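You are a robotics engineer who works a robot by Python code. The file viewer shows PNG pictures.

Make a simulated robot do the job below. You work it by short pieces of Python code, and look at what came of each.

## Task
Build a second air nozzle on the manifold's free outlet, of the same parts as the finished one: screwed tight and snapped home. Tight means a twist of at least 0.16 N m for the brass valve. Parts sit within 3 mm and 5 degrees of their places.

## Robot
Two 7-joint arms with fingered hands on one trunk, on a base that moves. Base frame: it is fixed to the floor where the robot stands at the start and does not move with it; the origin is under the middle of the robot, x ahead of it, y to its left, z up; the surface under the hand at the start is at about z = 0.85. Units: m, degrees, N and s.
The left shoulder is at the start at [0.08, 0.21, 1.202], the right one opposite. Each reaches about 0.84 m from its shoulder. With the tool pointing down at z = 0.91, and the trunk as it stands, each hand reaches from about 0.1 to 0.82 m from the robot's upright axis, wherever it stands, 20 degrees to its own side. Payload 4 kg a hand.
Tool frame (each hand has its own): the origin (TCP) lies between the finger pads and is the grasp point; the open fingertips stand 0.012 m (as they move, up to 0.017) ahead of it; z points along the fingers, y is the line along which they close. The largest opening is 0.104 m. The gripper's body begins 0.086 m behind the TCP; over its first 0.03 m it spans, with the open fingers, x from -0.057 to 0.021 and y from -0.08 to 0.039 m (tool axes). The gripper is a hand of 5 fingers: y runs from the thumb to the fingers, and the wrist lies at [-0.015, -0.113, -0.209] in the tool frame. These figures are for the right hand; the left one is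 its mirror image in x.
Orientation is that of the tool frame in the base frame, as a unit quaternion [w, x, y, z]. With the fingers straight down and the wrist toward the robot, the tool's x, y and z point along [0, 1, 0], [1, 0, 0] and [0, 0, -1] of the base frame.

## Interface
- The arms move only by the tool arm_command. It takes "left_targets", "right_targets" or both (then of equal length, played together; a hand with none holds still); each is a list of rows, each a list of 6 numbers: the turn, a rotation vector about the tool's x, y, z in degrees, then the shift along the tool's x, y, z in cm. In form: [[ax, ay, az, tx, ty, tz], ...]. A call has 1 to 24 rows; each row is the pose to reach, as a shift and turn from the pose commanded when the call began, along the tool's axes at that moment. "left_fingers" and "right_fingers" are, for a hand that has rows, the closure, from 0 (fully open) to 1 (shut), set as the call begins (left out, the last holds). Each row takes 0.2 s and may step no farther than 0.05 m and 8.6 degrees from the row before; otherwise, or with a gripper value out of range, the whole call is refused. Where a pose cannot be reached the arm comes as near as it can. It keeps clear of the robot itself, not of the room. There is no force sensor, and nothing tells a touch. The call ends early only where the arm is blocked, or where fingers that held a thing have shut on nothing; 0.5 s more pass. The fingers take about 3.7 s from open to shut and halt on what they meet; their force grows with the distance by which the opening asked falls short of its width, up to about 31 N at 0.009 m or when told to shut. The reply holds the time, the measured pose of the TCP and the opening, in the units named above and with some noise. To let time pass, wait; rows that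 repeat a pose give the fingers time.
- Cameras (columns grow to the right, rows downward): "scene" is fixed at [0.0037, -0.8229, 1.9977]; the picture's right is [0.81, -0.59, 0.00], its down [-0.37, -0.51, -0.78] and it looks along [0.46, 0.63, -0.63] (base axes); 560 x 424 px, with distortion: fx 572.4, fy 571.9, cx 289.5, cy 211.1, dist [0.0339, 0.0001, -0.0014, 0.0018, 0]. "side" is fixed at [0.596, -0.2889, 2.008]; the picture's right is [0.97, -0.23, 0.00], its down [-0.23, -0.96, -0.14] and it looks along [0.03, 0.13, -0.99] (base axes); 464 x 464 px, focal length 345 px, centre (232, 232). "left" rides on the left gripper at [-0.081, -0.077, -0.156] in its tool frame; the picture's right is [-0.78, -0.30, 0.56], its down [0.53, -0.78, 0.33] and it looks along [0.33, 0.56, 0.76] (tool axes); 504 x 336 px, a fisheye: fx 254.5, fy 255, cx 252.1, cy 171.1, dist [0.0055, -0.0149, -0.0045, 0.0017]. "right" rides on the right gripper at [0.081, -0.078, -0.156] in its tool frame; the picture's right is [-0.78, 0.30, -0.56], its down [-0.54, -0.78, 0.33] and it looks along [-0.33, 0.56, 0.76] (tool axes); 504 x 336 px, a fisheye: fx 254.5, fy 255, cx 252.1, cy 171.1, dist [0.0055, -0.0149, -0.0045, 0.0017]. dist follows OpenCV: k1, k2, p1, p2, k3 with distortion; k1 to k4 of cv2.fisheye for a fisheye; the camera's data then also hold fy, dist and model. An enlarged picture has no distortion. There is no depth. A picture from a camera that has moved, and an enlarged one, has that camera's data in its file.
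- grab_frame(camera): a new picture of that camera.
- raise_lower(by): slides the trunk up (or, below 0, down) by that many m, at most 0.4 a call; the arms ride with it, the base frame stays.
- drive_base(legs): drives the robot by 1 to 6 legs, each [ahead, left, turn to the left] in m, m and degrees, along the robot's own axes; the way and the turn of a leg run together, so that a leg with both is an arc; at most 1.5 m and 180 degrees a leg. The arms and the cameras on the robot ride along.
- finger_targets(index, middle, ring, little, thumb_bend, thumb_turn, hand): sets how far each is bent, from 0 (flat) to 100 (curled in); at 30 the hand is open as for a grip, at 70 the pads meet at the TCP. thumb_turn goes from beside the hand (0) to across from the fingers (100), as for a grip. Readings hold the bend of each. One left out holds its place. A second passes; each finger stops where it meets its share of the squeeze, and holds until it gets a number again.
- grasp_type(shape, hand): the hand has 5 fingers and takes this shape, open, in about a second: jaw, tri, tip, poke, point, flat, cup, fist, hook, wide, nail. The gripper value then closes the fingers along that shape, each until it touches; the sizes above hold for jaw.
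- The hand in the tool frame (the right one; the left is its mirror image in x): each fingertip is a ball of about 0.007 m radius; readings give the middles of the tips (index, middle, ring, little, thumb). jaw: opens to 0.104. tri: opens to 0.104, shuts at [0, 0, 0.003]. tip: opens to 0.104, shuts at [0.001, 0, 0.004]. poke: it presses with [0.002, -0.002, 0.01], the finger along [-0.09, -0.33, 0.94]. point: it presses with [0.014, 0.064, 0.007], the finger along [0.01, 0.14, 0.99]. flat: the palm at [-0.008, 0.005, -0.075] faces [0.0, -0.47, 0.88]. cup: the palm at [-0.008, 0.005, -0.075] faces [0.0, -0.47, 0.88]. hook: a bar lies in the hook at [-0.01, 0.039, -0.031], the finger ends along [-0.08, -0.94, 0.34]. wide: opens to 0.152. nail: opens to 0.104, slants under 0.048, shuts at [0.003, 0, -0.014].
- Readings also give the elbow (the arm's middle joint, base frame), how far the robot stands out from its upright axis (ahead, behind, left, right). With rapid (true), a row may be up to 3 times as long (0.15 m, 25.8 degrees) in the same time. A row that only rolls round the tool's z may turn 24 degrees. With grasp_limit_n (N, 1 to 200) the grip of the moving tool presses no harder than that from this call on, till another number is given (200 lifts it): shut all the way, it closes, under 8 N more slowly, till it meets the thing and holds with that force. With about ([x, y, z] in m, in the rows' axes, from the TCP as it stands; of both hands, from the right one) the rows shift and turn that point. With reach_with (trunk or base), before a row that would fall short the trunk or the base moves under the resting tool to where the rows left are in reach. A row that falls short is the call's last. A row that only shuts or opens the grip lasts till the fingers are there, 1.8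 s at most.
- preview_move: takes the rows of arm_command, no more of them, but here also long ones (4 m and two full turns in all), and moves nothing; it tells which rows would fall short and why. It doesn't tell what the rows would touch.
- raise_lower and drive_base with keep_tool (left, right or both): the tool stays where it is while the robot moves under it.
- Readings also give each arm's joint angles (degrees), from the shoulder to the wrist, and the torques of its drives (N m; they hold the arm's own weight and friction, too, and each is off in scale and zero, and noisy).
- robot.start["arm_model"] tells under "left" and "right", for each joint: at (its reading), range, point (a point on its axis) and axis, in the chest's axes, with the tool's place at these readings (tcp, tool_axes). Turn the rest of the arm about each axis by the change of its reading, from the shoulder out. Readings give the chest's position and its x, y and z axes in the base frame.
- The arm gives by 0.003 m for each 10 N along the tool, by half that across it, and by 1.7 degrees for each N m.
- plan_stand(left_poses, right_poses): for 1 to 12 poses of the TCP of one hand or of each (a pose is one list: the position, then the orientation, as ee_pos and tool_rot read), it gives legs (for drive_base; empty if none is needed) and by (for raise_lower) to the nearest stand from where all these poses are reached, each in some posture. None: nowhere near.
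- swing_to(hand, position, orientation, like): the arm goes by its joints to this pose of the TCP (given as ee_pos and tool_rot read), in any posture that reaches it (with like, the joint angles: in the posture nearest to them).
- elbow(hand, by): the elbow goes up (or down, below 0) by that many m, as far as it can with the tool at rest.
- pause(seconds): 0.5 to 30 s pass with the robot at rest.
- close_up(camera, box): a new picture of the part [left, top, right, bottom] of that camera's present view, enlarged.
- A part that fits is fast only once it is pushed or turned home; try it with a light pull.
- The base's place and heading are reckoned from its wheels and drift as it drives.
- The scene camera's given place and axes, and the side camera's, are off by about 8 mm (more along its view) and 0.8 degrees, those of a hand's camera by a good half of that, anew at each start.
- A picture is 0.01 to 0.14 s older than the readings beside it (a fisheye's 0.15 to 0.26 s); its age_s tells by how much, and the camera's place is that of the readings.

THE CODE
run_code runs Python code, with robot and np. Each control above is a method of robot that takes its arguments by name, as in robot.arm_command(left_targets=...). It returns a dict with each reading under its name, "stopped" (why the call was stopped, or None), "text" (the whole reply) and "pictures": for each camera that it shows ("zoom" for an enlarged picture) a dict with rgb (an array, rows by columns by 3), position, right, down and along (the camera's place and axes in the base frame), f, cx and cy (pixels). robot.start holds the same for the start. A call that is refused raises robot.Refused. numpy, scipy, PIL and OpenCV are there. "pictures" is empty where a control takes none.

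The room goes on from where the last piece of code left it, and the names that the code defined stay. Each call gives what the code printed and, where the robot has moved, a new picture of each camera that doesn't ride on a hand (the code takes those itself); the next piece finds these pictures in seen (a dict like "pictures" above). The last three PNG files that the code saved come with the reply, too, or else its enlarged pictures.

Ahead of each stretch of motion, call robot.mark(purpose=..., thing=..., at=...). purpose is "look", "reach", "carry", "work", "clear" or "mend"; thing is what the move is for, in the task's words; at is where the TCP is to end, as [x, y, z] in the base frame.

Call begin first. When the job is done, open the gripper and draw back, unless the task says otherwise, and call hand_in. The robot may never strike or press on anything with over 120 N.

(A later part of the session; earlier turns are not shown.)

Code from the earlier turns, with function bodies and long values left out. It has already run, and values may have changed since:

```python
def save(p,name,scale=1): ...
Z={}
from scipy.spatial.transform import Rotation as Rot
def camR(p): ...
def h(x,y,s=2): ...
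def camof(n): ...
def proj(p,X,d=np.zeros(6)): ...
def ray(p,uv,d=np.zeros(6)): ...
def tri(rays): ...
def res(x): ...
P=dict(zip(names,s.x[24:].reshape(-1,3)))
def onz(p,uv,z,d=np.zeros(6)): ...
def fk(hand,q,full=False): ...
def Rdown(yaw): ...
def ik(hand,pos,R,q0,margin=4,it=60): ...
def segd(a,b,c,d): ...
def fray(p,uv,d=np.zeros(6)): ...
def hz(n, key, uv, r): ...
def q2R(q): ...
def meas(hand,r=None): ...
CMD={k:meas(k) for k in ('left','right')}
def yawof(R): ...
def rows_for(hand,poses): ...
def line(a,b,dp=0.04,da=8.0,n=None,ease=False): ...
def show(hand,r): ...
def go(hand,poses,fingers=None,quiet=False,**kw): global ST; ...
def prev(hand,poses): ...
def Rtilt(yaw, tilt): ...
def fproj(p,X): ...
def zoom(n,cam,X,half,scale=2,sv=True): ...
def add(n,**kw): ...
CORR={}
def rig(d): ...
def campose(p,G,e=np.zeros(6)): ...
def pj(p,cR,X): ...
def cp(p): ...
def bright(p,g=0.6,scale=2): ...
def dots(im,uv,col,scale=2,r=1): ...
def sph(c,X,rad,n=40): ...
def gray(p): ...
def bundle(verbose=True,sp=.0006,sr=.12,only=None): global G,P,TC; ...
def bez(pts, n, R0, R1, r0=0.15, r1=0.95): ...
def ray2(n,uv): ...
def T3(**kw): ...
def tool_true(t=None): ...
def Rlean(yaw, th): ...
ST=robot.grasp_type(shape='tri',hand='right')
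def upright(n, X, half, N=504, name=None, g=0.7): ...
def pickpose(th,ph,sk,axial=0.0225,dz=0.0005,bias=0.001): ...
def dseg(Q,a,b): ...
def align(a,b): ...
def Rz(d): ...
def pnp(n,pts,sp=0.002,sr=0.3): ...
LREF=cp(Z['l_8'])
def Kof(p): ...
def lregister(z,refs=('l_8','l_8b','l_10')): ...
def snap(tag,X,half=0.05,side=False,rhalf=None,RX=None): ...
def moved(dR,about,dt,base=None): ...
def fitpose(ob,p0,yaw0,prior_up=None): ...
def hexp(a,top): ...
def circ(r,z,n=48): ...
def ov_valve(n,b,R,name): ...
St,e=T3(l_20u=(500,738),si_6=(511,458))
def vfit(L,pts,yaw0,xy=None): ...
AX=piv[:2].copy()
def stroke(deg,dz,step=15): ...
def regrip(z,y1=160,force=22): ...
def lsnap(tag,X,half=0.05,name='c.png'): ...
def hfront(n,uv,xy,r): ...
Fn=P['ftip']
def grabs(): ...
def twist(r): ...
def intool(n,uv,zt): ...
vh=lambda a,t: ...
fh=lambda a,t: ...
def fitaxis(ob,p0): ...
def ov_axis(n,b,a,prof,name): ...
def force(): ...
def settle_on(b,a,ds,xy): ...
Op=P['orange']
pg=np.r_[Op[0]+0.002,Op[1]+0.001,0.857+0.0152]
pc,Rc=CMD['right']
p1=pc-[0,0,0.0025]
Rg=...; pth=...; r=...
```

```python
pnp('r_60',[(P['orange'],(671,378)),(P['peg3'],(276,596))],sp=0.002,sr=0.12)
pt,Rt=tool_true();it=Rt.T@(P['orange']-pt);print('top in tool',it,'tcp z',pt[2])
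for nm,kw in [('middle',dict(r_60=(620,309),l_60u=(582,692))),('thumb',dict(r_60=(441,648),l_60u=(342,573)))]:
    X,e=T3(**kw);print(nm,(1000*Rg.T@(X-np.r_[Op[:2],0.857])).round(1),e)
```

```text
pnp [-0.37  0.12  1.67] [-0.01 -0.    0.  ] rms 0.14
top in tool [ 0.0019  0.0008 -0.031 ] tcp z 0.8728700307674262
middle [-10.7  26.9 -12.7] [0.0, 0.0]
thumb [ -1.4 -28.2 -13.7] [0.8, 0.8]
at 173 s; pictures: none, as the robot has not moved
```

```python
pc,Rc=CMD['right']
go('right',[(pc+Rc@[0.0006,0,0.003],Rc)]*9,fingers=1.0,grasp_limit_n=20)
snap('61',np.r_[Op[:2],0.885],0.06,rhalf=0.06,RX=pg)
```

```text
t=175.2 right pos [ 0.6322 -0.0985  0.8709] err_mm [-2.  -0.7  1.7] rot_err [ 0.22  0.07 -0.09] yaw 124.9 open 0.0094 stopped None
   q [83.5, 70.1, -100.4, 101.1, 104.2, -93.7, -104.9] tau [-1.79, 7.92, 3.75, 2.05, 0.39, 0.52, -0.2] chest z 1.2015
r_61 [172, 138, 331, 297] 713.1 253.8 100.5 [ 0.6124 -0.208   1.0264]
l_61 [406, 57, 461, 111] 1000.7 -708.0 719.9 [0.6789 0.4992 1.039 ]
 left reg [0.17 0.18] 9 [0.18 0.09]
[[0.0083, 0.0121, 0.0049], [-0.0111, 0.0101, 0.003], [-0.0258, -0.0071, -0.0617], [-0.0356, -0.0076, -0.0667], [-0.0013, -0.0147, 0.0032]] [65.0, 69.0, 99.0, 100.0, 64.0, 100.0]
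at 175 s; pictures: scene, side, a.png, b.png
```

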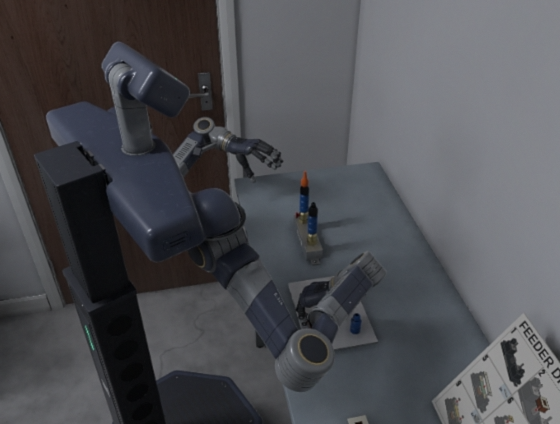

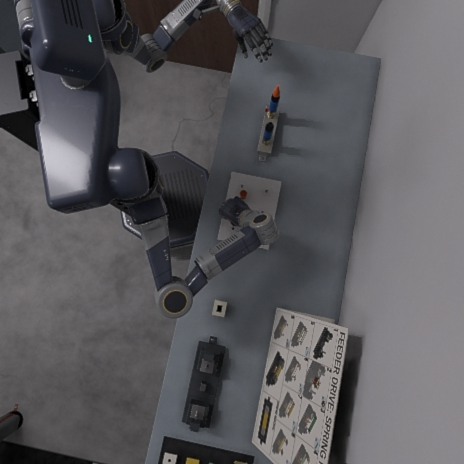

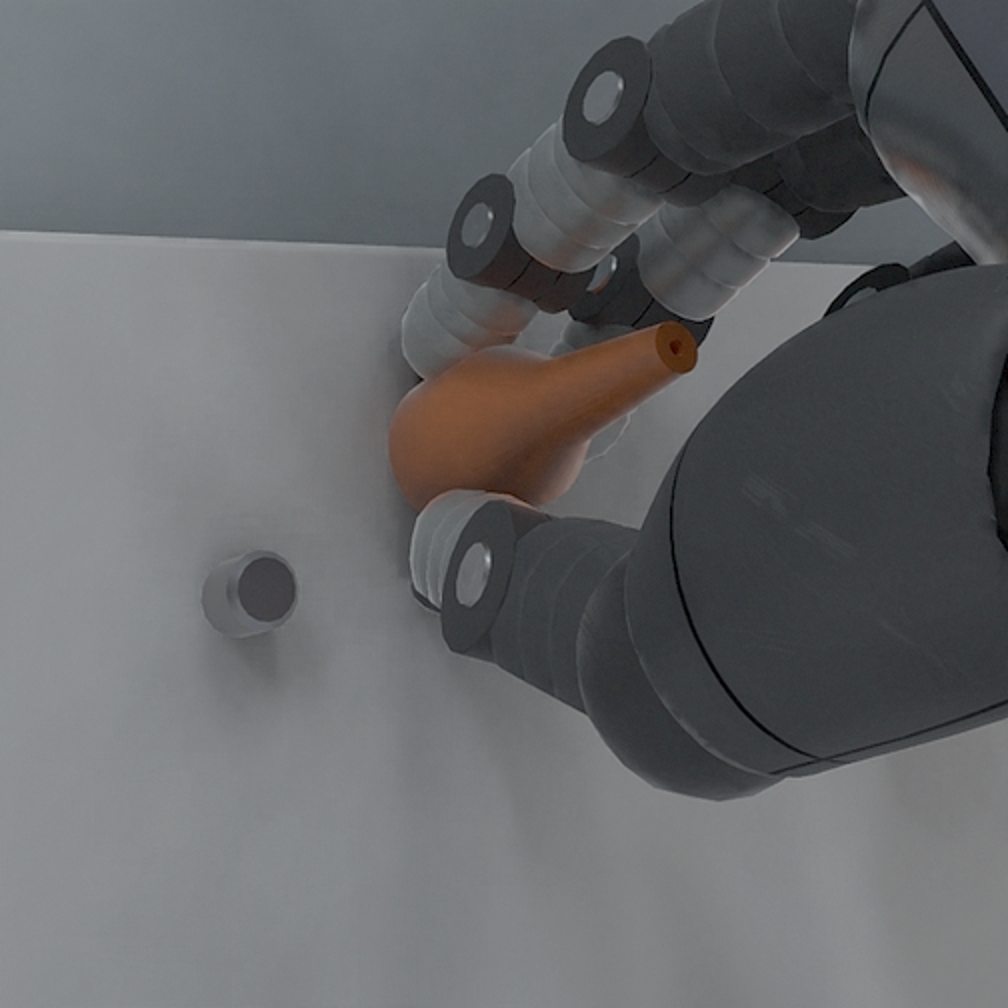

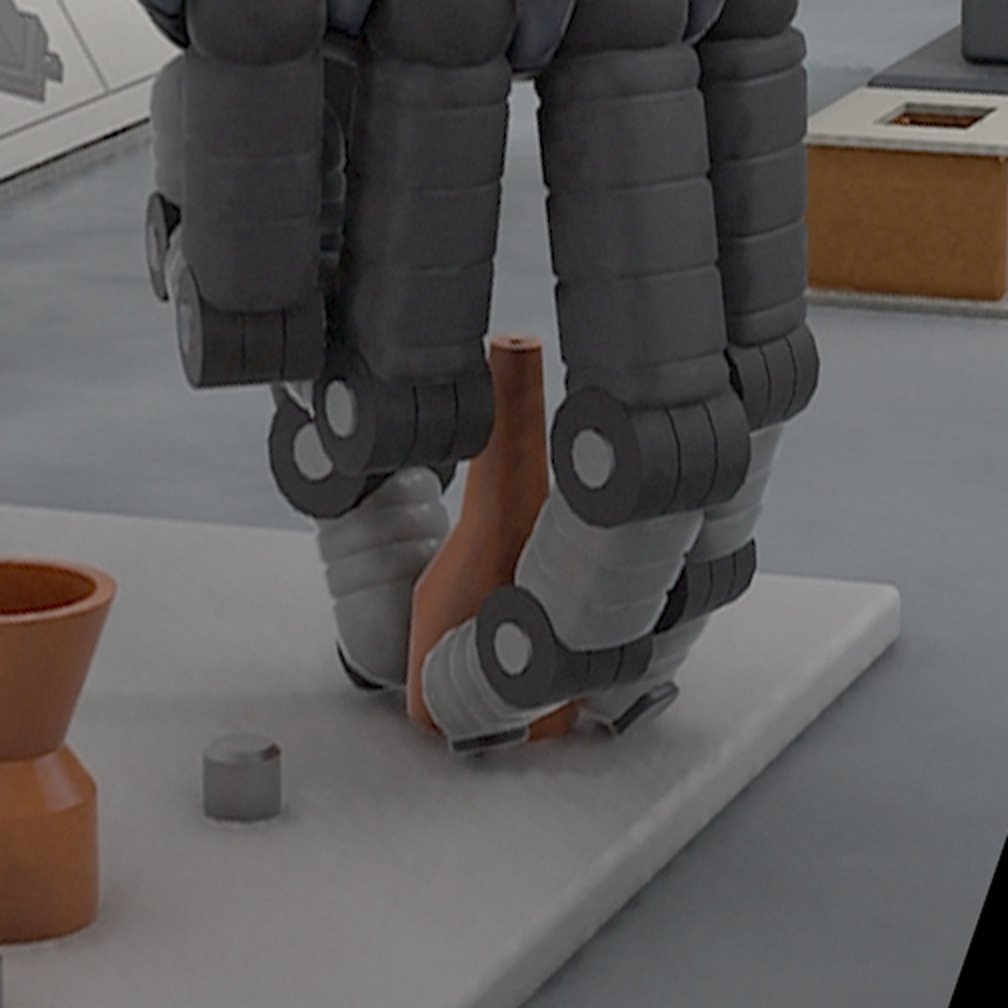

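```python
pc,Rc=CMD['right']
print(pc, np.round(Rc,3))
hov=np.r_[AX,1.032+0.011+0.013]
up=[(pc+[0,0,0.002],Rc)]
pth=up+bez([up[-1][0],pc+[0,0,0.10],pc+[0,0,0.22],hov+[0,0,0.05],hov+[0,0,0.02],hov],21,Rc,Rdown(45),r0=0.22,r1=0.8)
for p,R in pth: print(np.round(p,4))
print(prev('right',pth))
```

```text
[ 0.6342 -0.0978  0.8692] [[-0.819 -0.574 -0.   ]
 [-0.574  0.819  0.   ]
 [ 0.     0.    -1.   ]]
[ 0.6342 -0.0978  0.8712]
[ 0.6342 -0.0978  0.8795]
[ 0.6344 -0.0977  0.8925]
[ 0.6349 -0.0969  0.9098]
[ 0.6366 -0.0947  0.9306]
[ 0.6404 -0.0898  0.9539]
[ 0.6471 -0.081   0.9784]
[ 0.6575 -0.0674  1.0026]
[ 0.6719 -0.0486  1.0249]
[ 0.6898 -0.0253  1.0443]
[0.7101 0.0012 1.0597]
[0.7312 0.0288 1.0707]
[0.7515 0.0553 1.0774]
[0.7694 0.0787 1.0801]
[0.7837 0.0974 1.0796]
[0.7942 0.1111 1.0769]
[0.8009 0.1199 1.0729]
[0.8046 0.1247 1.0684]
[0.8063 0.127  1.0641]
[0.8069 0.1277 1.0604]
[0.807  0.1279 1.0577]
[0.8071 0.1279 1.056 ]
every row is in reach
right fingertips at the last pose, as now bent (base frame): [[0.809, 0.143, 1.05], [0.821, 0.128, 1.052], [0.82, 0.105, 1.117], [0.827, 0.097, 1.122], [0.797, 0.117, 1.052]]
{'stopped': None, 'text': 'every row is in reach\nright fingertips at the last pose, as now bent (base frame): [[0.809, 0.143, 1.05], [0.821, 0.128, 1.052], [0.82, 0.105, 1.117], [0.827, 0.097, 1.122], [0.797, 0.117, 1.052]]', 'every row is in reach': '', 'right fingertips at the last pose, as now bent (base frame)': [[0.809, 0.143, 1.05], [0.821, 0.128, 1.052], [0.82, 0.105, 1.117], [0.827, 0.097, 1.122], [0.797, 0.117, 1.052]], 'pictures': {}}
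at 175 s; pictures: scene, side
```

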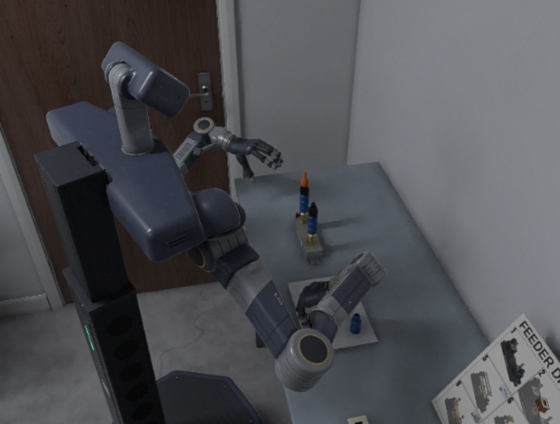

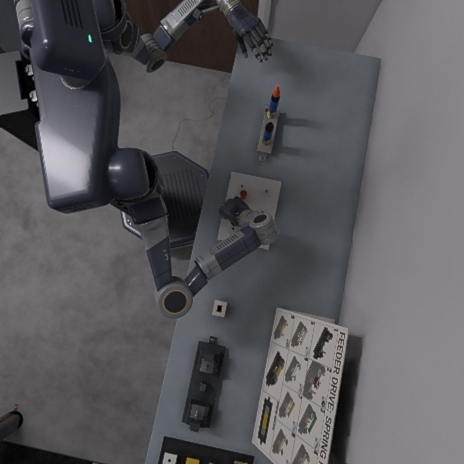

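```python
robot.mark(purpose="carry",thing="pointed orange tip",at=[float(AX[0]),float(AX[1]),1.034])
r=go('right',pth+[pth[-1]])
TAU0=np.array(ST['right_joint torques'])
snap('o1',np.r_[St[:2],1.04],0.05,side=False,rhalf=0.09,RX=np.r_[St[:2],1.0])
lsnap('o1w',np.r_[St[:2]+[0.02,0.04],0.98],0.11,'c.png')
```

```text
t=180.3 right pos [0.8072 0.127  1.057 ] err_mm [ 0.1 -0.9  1. ] rot_err [-0.04 -0.11  0.08] yaw 45.1 open 0.0086 stopped None
   q [44.1, 100.4, -83.6, 107.5, 88.1, -58.1, 22.9] tau [-0.74, 9.34, 5.78, -0.67, -0.24, 0.94, -0.08] chest z 1.2024
r_o1 [120, 134, 311, 325] 536.0 358.7 86.3 [0.6962 0.1306 1.2129]
l_o1 [276, 46, 347, 117] 1448.4 -127.9 816.7 [0.6802 0.5011 1.0396]
 left reg [ 7.97 11.92] 5 [4.12 2.17]
[[0.0087, 0.0109, 0.0045], [-0.0093, 0.0097, 0.0039], [-0.0254, -0.0041, -0.0652], [-0.0372, -0.0061, -0.0712], [-0.0013, -0.0147, 0.0032]] [65.0, 68.0, 100.0, 100.0, 64.0, 100.0]
l_o1w [235, 45, 401, 212] 621.5 45.3 388.6 [0.6802 0.5011 1.0396]
 left reg [-0.04  0.31] 28 [0.07 0.04]
at 180 s; pictures: scene, side, a.png, b.png, c.png
```

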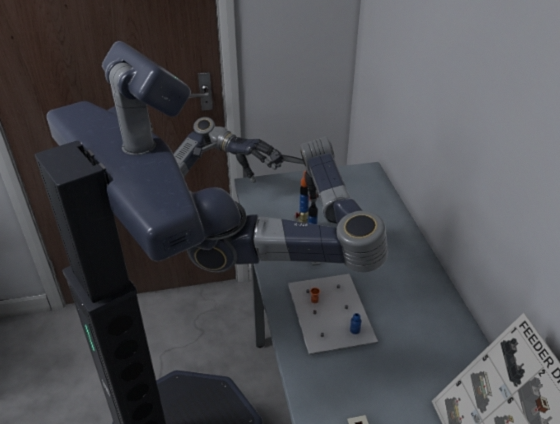

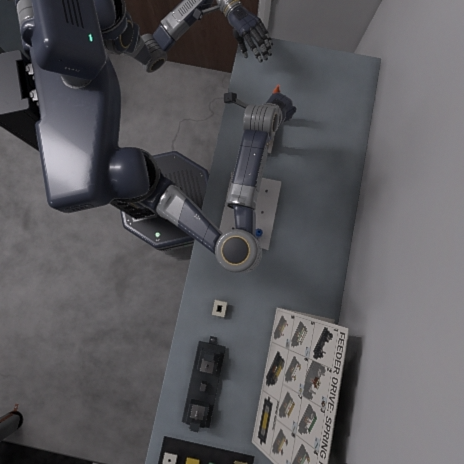

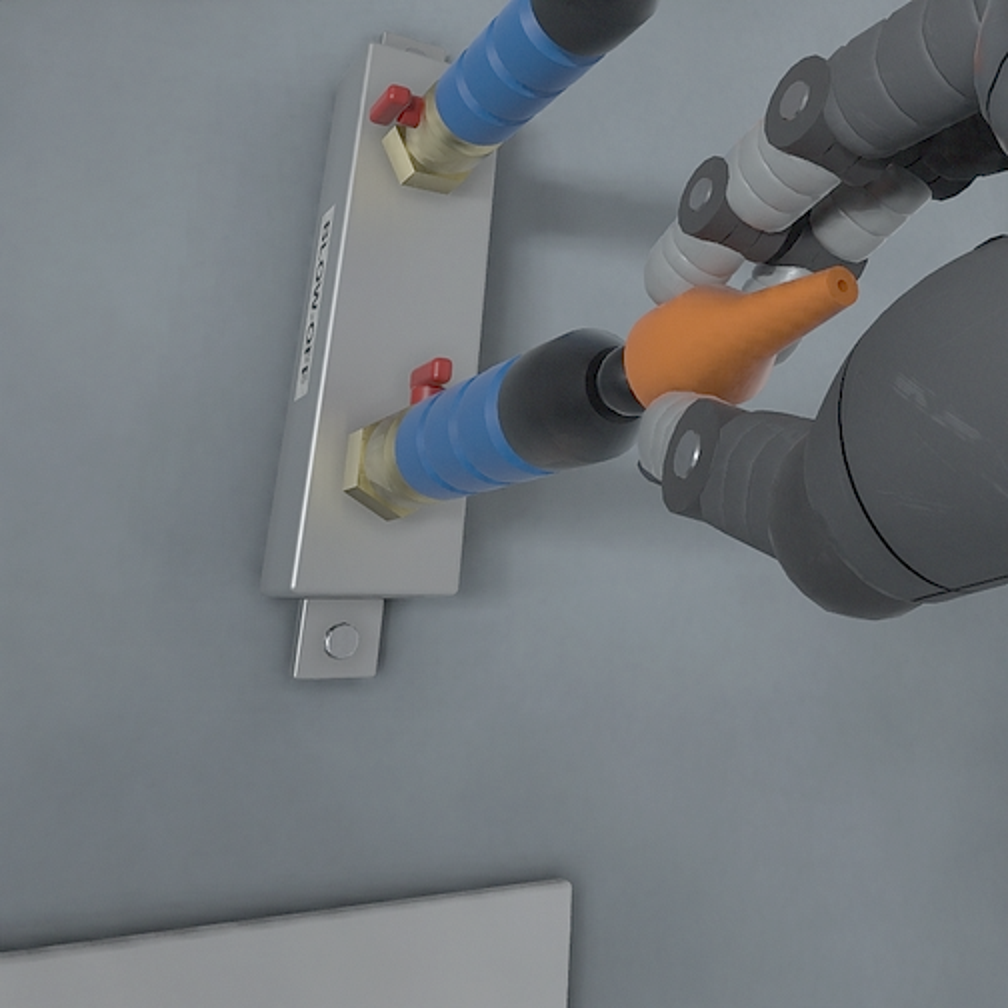

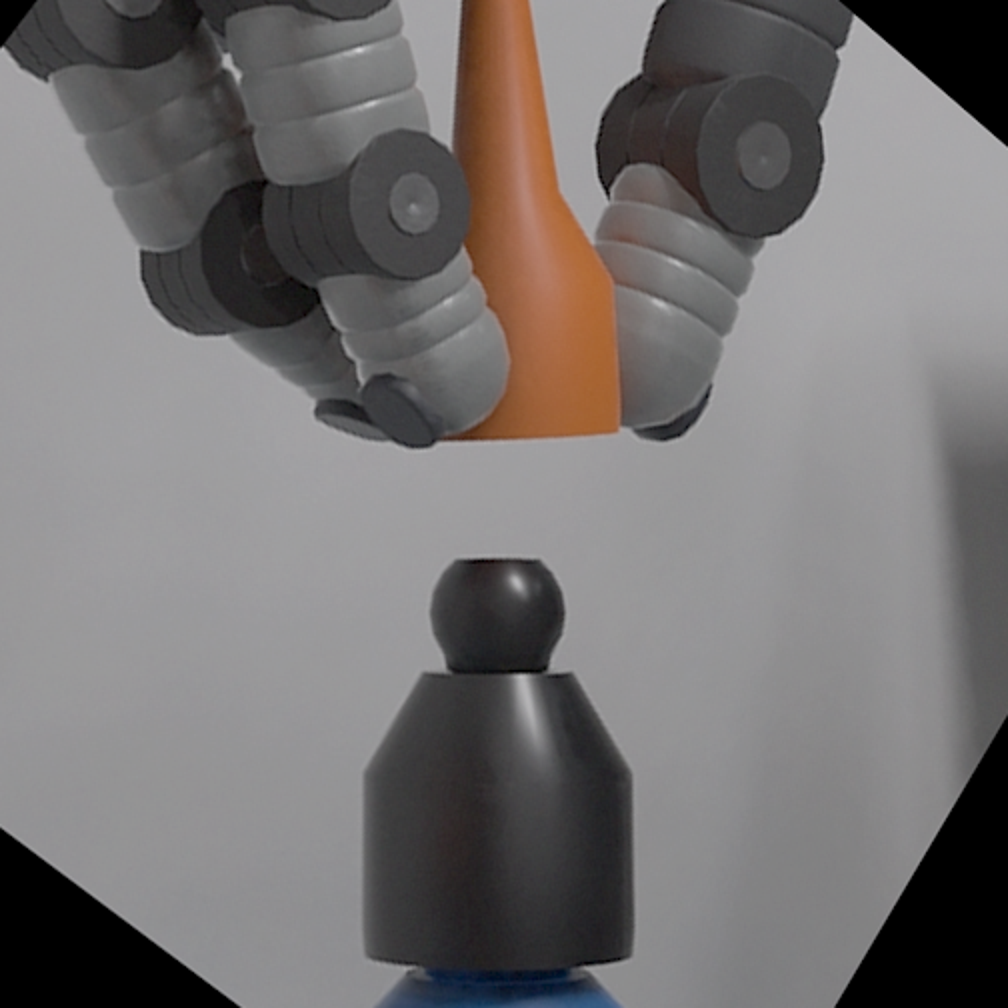

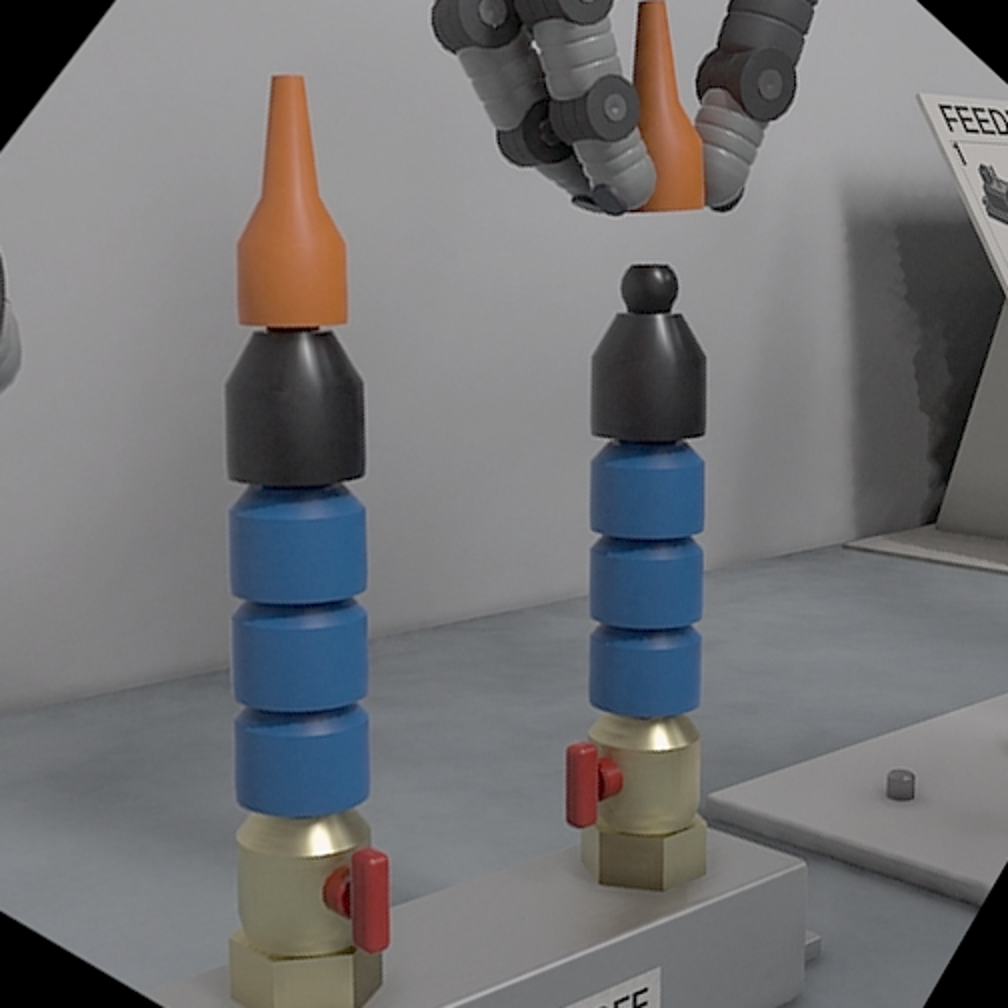

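```python
print(P['bolt'],St,Fn)
z=Z['r_o1'];cR=cp(z)
for nm,X in [('v%d_%d'%(a,k),vh(a,k)) for a in (60,120,180) for k in (0,1)]+[('f%d_%d'%(a,k),fh(a,k)) for a in (0,60,120) for k in (0,1)]+[('bolt',P['bolt'])]:
    print(nm,(pj(z,cR,np.array([X]))[0]*2).round(1))
z=zoom('r_o1z','right',np.r_[St[:2],1.05],0.04,sv=False);bright(z).save('a.png')
z=zoom('l_o1z','left',np.r_[St[:2],1.055],0.05,sv=False)
upright('l_o1z',np.r_[St[:2],1.055],0.043,name='b.png',g=0.6)
z=zoom('r_o1b','right',np.r_[(St[:2]*0.7+Fn[:2]*0.3),0.89],0.105,sv=False);bright(z).save('c.png')
```

```text
[0.788  0.0851 0.8582] [0.8075 0.1276 0.8943] [0.8488 0.2196 1.0666]
v60_0 [346.9 440.3]
v60_1 [360.7 434.1]
v120_0 [340.2 495.7]
v120_1 [354.1 491.2]
v180_0 [383.8 525.9]
v180_1 [399.  522.6]
f0_0 [380.3 142.4]
f0_1 [393.7 128. ]
f60_0 [398.9 185.9]
f60_1 [412.9 172.7]
f120_0 [444.9 195.9]
f120_1 [460.  183.4]
bolt [339.1 645.2]
r_o1z [193, 169, 296, 272] 1161.1 290.1 9.4 [0.6962 0.1306 1.2129]
l_o1z [273, 41, 338, 105] 1576.9 -119.7 922.4 [0.6802 0.5011 1.0396]
r_o1b [103, 141, 258, 295] 661.9 487.1 94.3 [0.6962 0.1306 1.2129]
at 180 s; pictures: a.png, b.png, c.png
```

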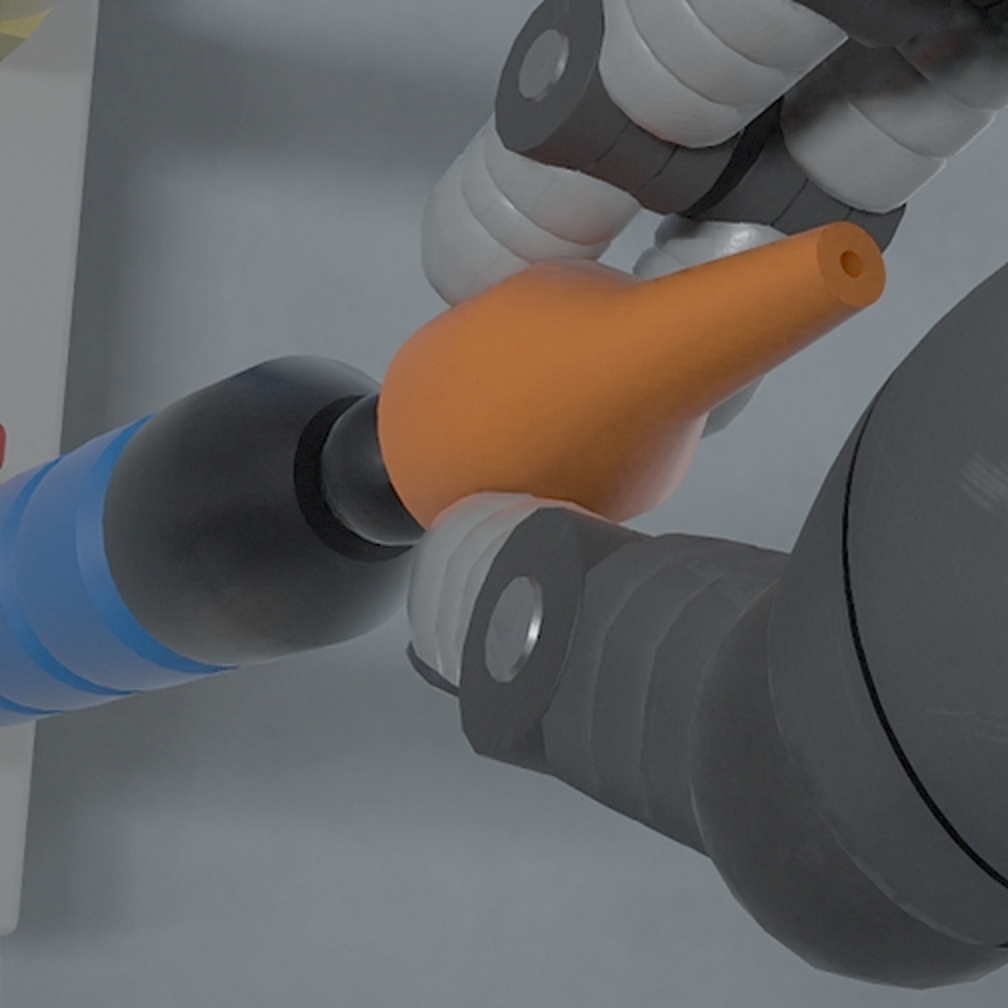

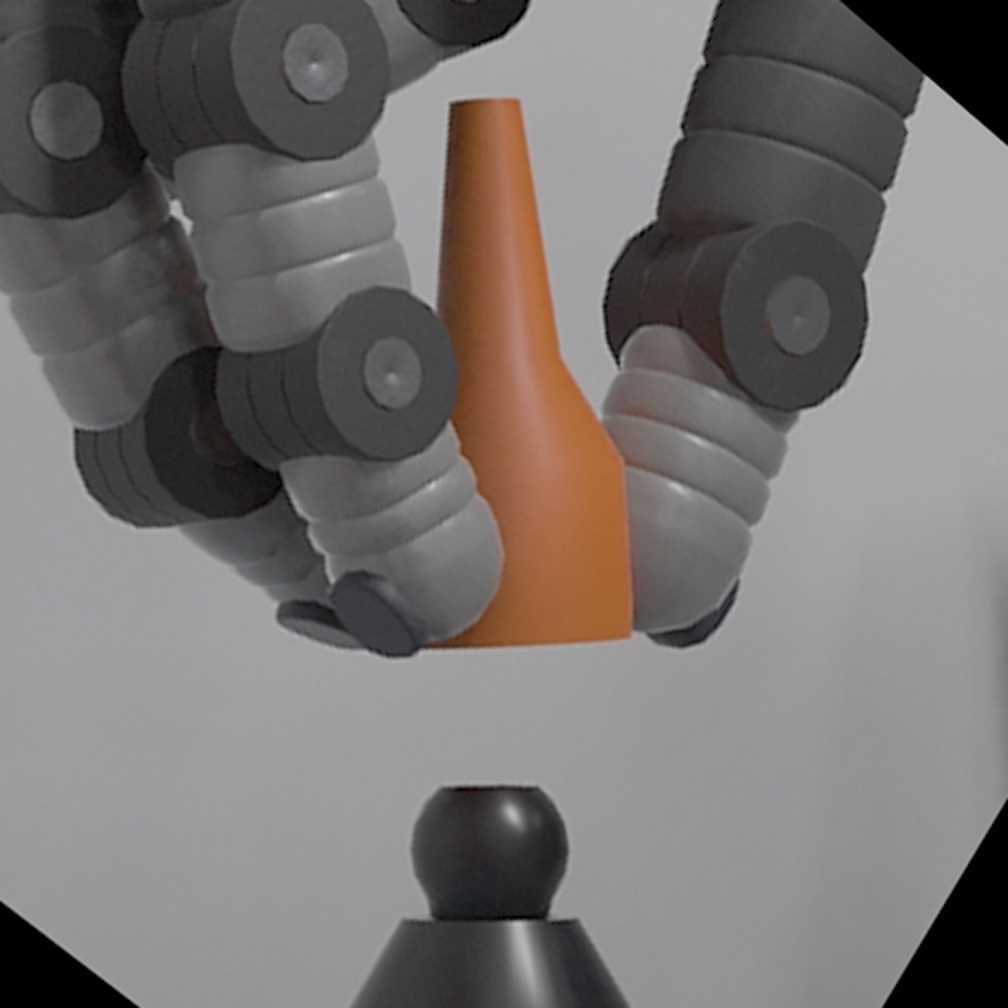

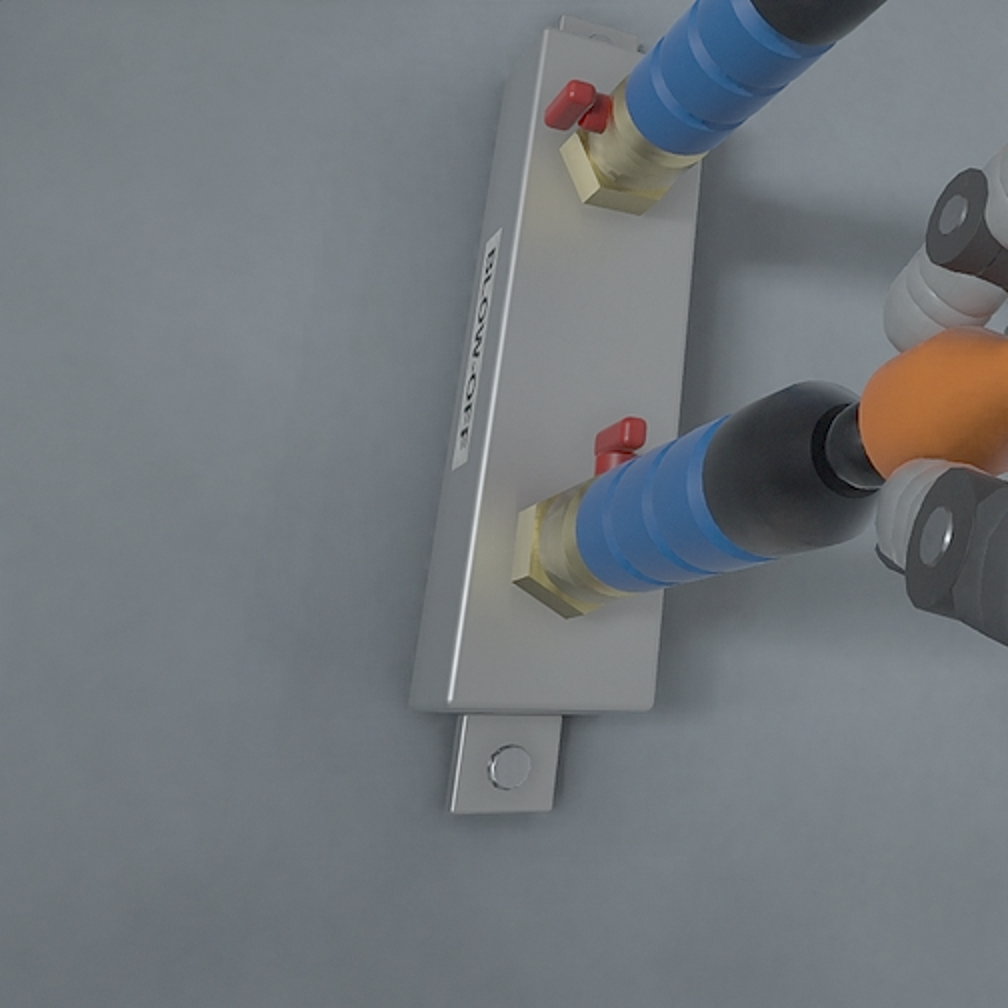

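```python
pnp('r_o1b',[(vh(60,0),(519,512)),(vh(60,1),(535,504)),(vh(120,0),(513,581)),(vh(120,1),(530,575)),(vh(180,0),(567,617)),(vh(180,1),(586,613)),(fh(0,0),(560,149)),(fh(0,1),(577,133)),(fh(60,0),(584,203)),(fh(60,1),(600,186)),(fh(120,0),(641,214)),(fh(120,1),(659,199)),(P['bolt'],(511,767))])
print(tool_true()[0])
# put the levelled left picture in the reference pose
c0,R0=cp(Z['l_o1z']);cu,Ru=Z['l_o1zu']['pose'];print(c0-LREF[0],np.degrees(Rot.from_matrix(R0@LREF[1].T).as_rotvec()))
Z['l_o1zu']['pose']=(LREF[0],LREF[1]@R0.T@Ru)
bo,ao=fitaxis([('l_o1zu','pt',0.0465,[(485,100)]),('l_o1zu','sil',0.0105,[(626,470),(632,630)]),('l_o1zu','rim',(0.0105,0),[(632,636),(520,645),(430,647)]),
 ('r_o1z','pt',0.0465,[(851,264)]),('r_o1z','rim',(0.0105,0),[(378,420),(386,470),(398,350),(412,514)]),('r_o1z','sil',0.0105,[(470,299),(520,272)])],np.r_[St[:2],1.044])
bb,ab=fitaxis([('l_o1zu','pt',0.0287,[(490,920)]),('l_o1zu','pt',0.040,[(490,787)]),
 ('r_o1z','rim',(0.0075,0.0287),[(294,470),(305,425),(305,515),(345,555),(380,561)]),('r_o1z','rim',(0.0133,0),[(104,520),(115,465),(120,595),(170,648)]),('l_o1wu','sil',0.0133,[(591,360),(591,430),(706,360),(706,430)])],np.r_[St[:2],0.992])
def ov2(n,items,name):
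    z=Z[n];im=bright(z);cR=cp(z)
    for b,a,prof,col in items:
        R=align(np.array([0,0,1.]),a+1e-9)
        for r,zz in prof: dots(im,pj(z,cR,b+circ(r,zz)@R.T),col)
    im.save(name)
OP=[(0.0105,0),(0.0105,0.0155),(0.003,0.0465)];BP=[(0.0133,0),(0.0133,0.019),(0.0075,0.0287)]
ov2('r_o1z',[(bo,ao,OP,'lime'),(bb,ab,BP,'red')],'a.png');ov2('l_o1zu',[(bo,ao,OP,'lime'),(bb,ab,BP,'red')],'b.png')
print('ball',bb+ab*0.035)
```

```text
pnp [-1.59 -1.92  1.39] [0.24 0.   0.  ] rms 0.65
[0.8056 0.1251 1.0584]
[ 0.0009 -0.0004  0.0011] [ 0.1457  0.1068 -0.0228]
base [0.8065 0.1273 1.0433] off mm [-1.01 -0.27] tilt [1.68 3.02] rms 0.32
base [0.8081 0.1273 0.991 ] off mm [ 0.58 -0.28] tilt [0.34 0.18] rms 0.55
ball [0.8083 0.1274 1.026 ]
at 180 s; pictures: a.png, b.png
```

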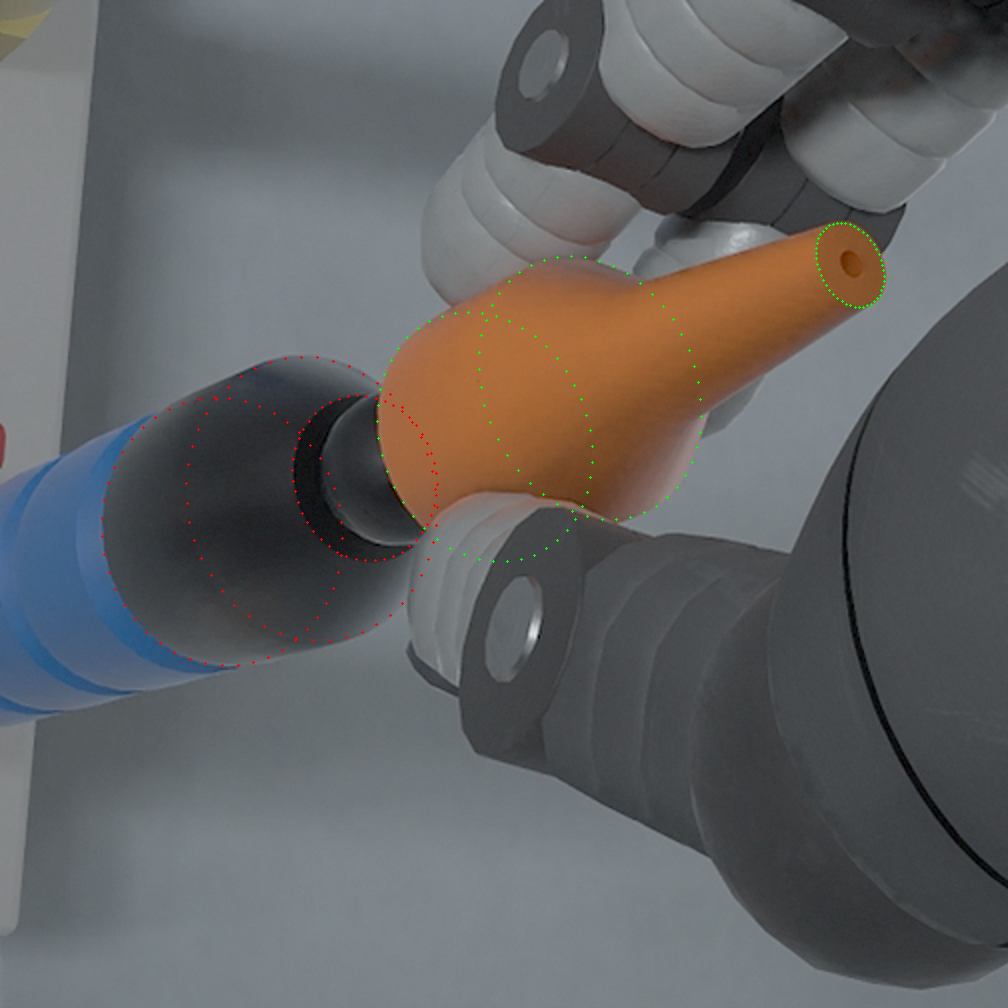

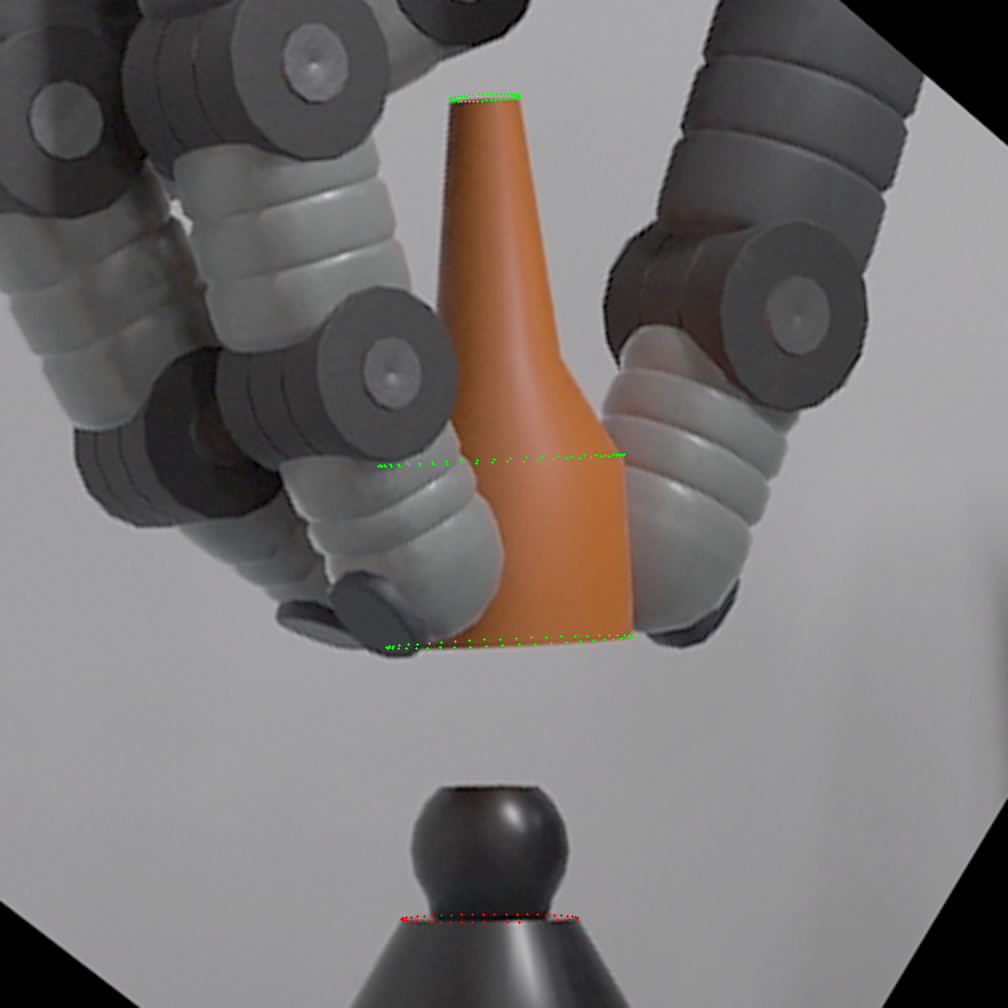

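```python
BALL=bb+ab*0.035
ps=settle_on(bo,ao,[0.003,0.007,0.0105,0.0118,0.0118],BALL)
print(prev('right',ps)['text'][:60])
r=go('right',ps)
TAU0=np.array(ST['right_joint torques'])
def osnap(tag,zc=1.04):
    z=zoom('r_'+tag,'right',np.r_[St[:2],zc-0.003],0.04,sv=False);bright(z).save('a.png')
    z=zoom('l_'+tag,'left',np.r_[St[:2],zc],0.05,sv=False);z['pose']=LREF
    upright('l_'+tag,np.r_[St[:2],zc],0.043,name='b.png',g=0.6)
    print(ST['right_fingertips'],ST['right_bend'])
osnap('o2')
```

```text
every row is in reach
right fingertips at the last pose, as now bent (base frame): [[0.81, 0.142, 1.039], [0.822, 0.128, 1.04], [0.821, 0.103, 1.109], [0.828, 0.093, 1.114], [0.799, 0.116, 1.04]]
every row is in reach
right fingertips at the last pose, as 
t=181.4 right pos [0.8089 0.128  1.0447] err_mm [0.4 0.7 0.5] rot_err [-0.02 -0.06  0.08] yaw 45.1 open 0.0086 stopped None
   q [46.5, 97.1, -85.1, 109.5, 84.1, -54.0, 23.1] tau [-0.44, 8.82, 5.58, -0.02, -0.32, 1.13, -0.1] chest z 1.2024
r_o2 [190, 167, 294, 270] 1151.6 302.0 21.2 [0.6926 0.1209 1.1967]
l_o2 [279, 49, 344, 113] 1608.0 -166.0 877.7 [0.6802 0.5011 1.0396]
[[0.0087, 0.0109, 0.0045], [-0.0111, 0.0094, 0.0032], [-0.0254, -0.0041, -0.0652], [-0.0372, -0.0061, -0.0712], [-0.0004, -0.0146, 0.0028]] [66.0, 69.0, 100.0, 100.0, 64.0, 100.0]
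at 181 s; pictures: scene, side, a.png, b.png
```

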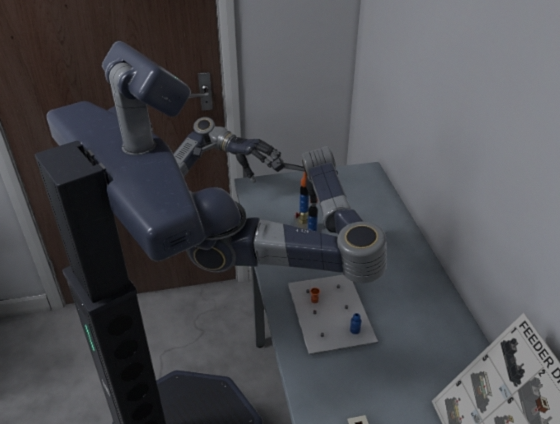

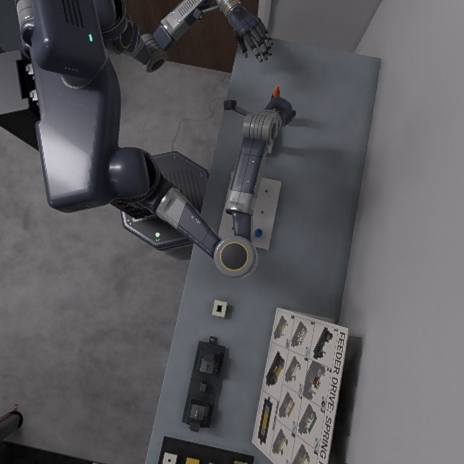

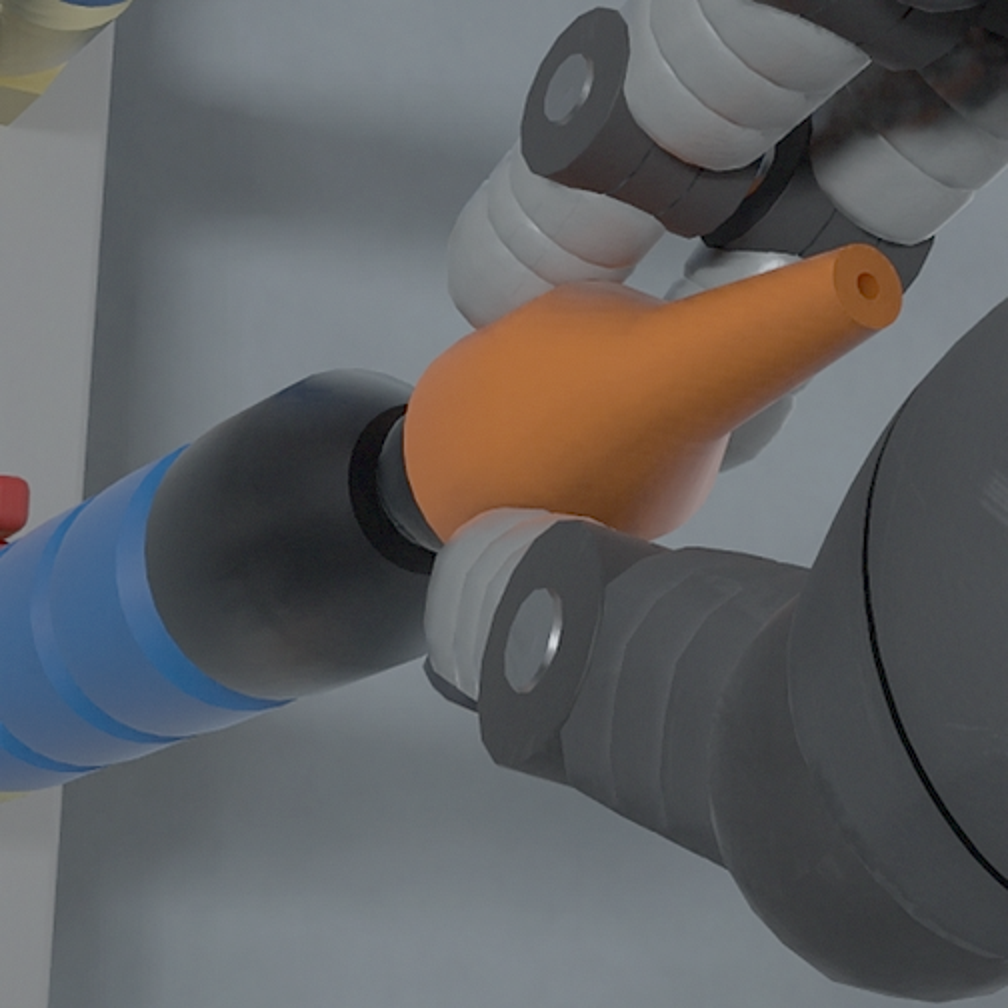

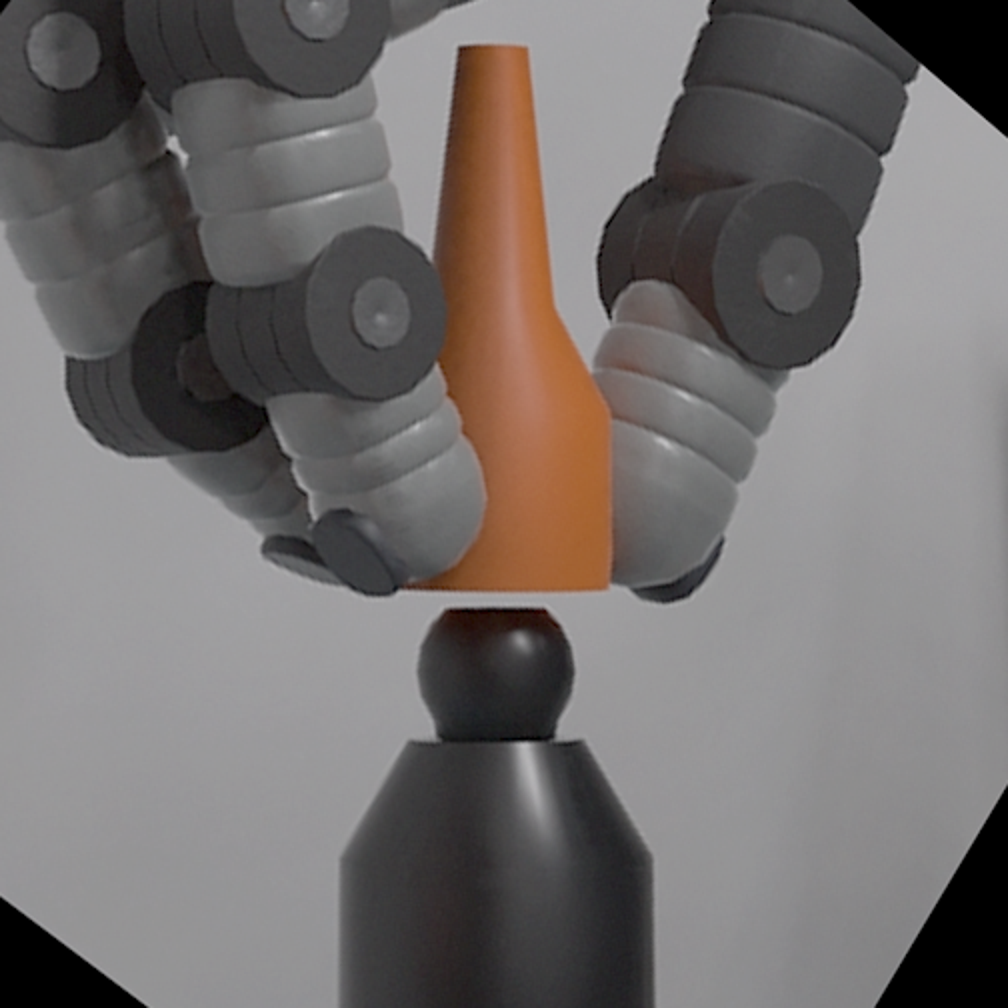

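```python
k=('right',ST['t']);CORR[k]=TC[k]=CORR[('right',Z['r_o1b']['t'])]
bo,ao=fitaxis([('l_o2u','pt',0.0465,[(493,45)]),('l_o2u','sil',0.0105,[(611,420),(610,580)]),('l_o2u','rim',(0.0105,0),[(610,589),(500,590),(410,589)]),
 ('r_o2','pt',0.0465,[(867,286)]),('r_o2','rim',(0.0105,0),[(404,440),(412,490),(420,376),(438,537)]),('r_o2','sil',0.0105,[(490,323),(540,294)])],np.r_[St[:2],1.033])
bb,ab=fitaxis([('l_o2u','pt',0.0287,[(496,741)]),('l_o2u','pt',0.040,[(496,608)]),('l_o2u','sil',0.0133,[(340,870),(339,1000),(653,870),(654,1000)]),
 ('r_o2','rim',(0.0075,0.0287),[(349,475),(361,432),(358,520),(395,562),(385,409)]),('r_o2','rim',(0.0133,0),[(145,545),(157,490),(163,622),(215,680)])],np.r_[St[:2],0.992])
BALL=bb+ab*0.035;print(BALL,(bo-BALL)*1000)
ov2('r_o2',[(bo,ao,OP,'lime'),(bb,ab,BP,'red')],'a.png')
```

```text
base [0.8074 0.1261 1.0323] off mm [-0.15 -1.51] tilt [1.   0.39] rms 4.08
base [0.8075 0.1276 0.9893] off mm [0.02 0.03] tilt [ 0.73 -0.79] rms 3.82
[0.808  0.1272 1.0243] [-0.6081 -1.0588  8.0426]
at 181 s; pictures: a.png
```

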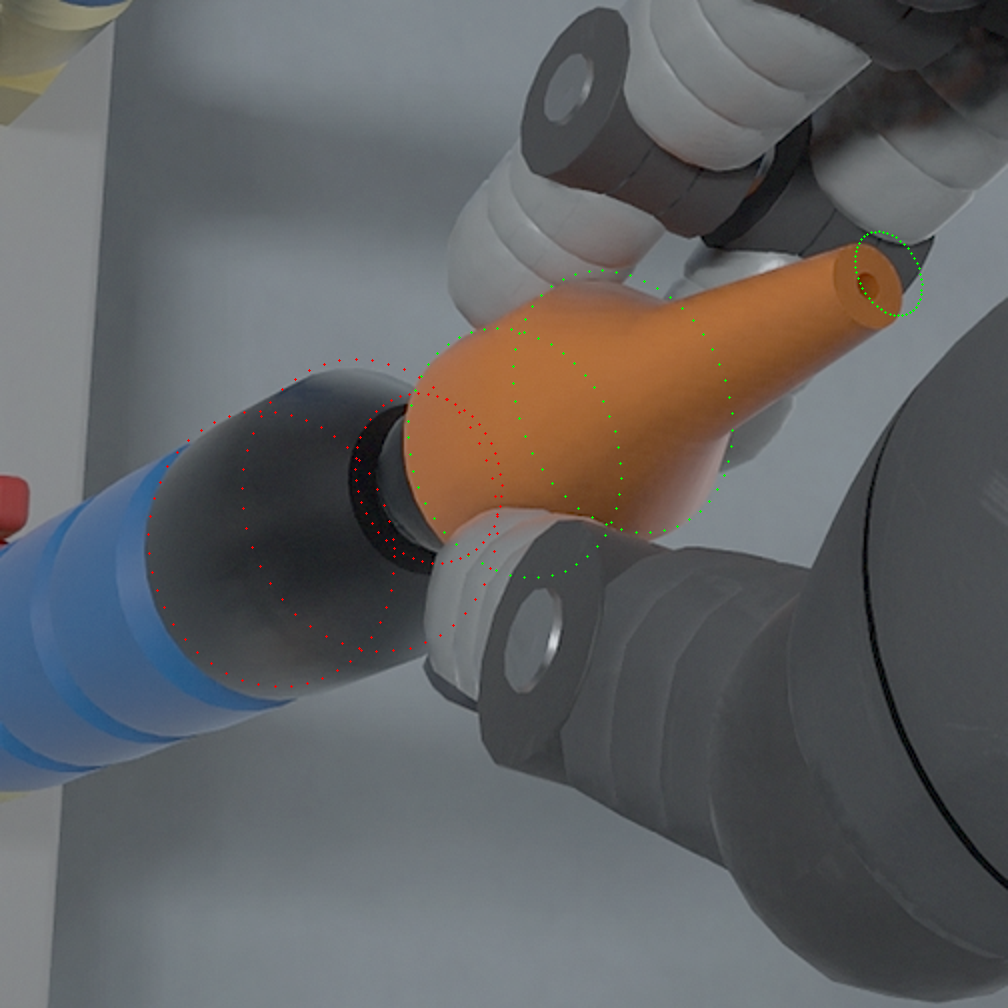

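```python
z=zoom('r_o2b','right',np.r_[(St[:2]*0.7+Fn[:2]*0.3),0.90],0.10,sv=False);bright(z).save('c.png')
cR=cp(z)
for nm,X in [('v%d_%d'%(a,k),vh(a,k)) for a in (60,120,180) for k in (0,1)]+[('f%d_%d'%(a,k),fh(a,k)) for a in (0,60,120) for k in (0,1)]+[('bolt',P['bolt'])]:
    print(nm,(pj(z,cR,np.array([X]))[0]*2).round(1))
osnap('o2c')
```

```text
r_o2b [105, 142, 262, 299] 653.5 475.8 87.6 [0.6926 0.1209 1.1967]
v60_0 [502.4 522.4]
v60_1 [520.8 511.4]
v120_0 [495.5 592.6]
v120_1 [514.1 583.8]
v180_0 [551.7 630.4]
v180_1 [571.9 623. ]
f0_0 [535.9 152.2]
f0_1 [553.  131.8]
f60_0 [560.2 205.4]
f60_1 [578.2 186.4]
f120_0 [617.7 217.5]
f120_1 [636.9 199.3]
bolt [496.2 789.6]
r_o2c [190, 167, 294, 270] 1151.6 302.0 21.2 [0.6926 0.1209 1.1967]
l_o2c [279, 49, 344, 113] 1608.0 -166.0 877.7 [0.6802 0.5011 1.0396]
[[0.0087, 0.0109, 0.0045], [-0.0111, 0.0094, 0.0032], [-0.0254, -0.0041, -0.0652], [-0.0372, -0.0061, -0.0712], [-0.0004, -0.0146, 0.0028]] [66.0, 69.0, 100.0, 100.0, 64.0, 100.0]
at 181 s; pictures: c.png, a.png, b.png
```

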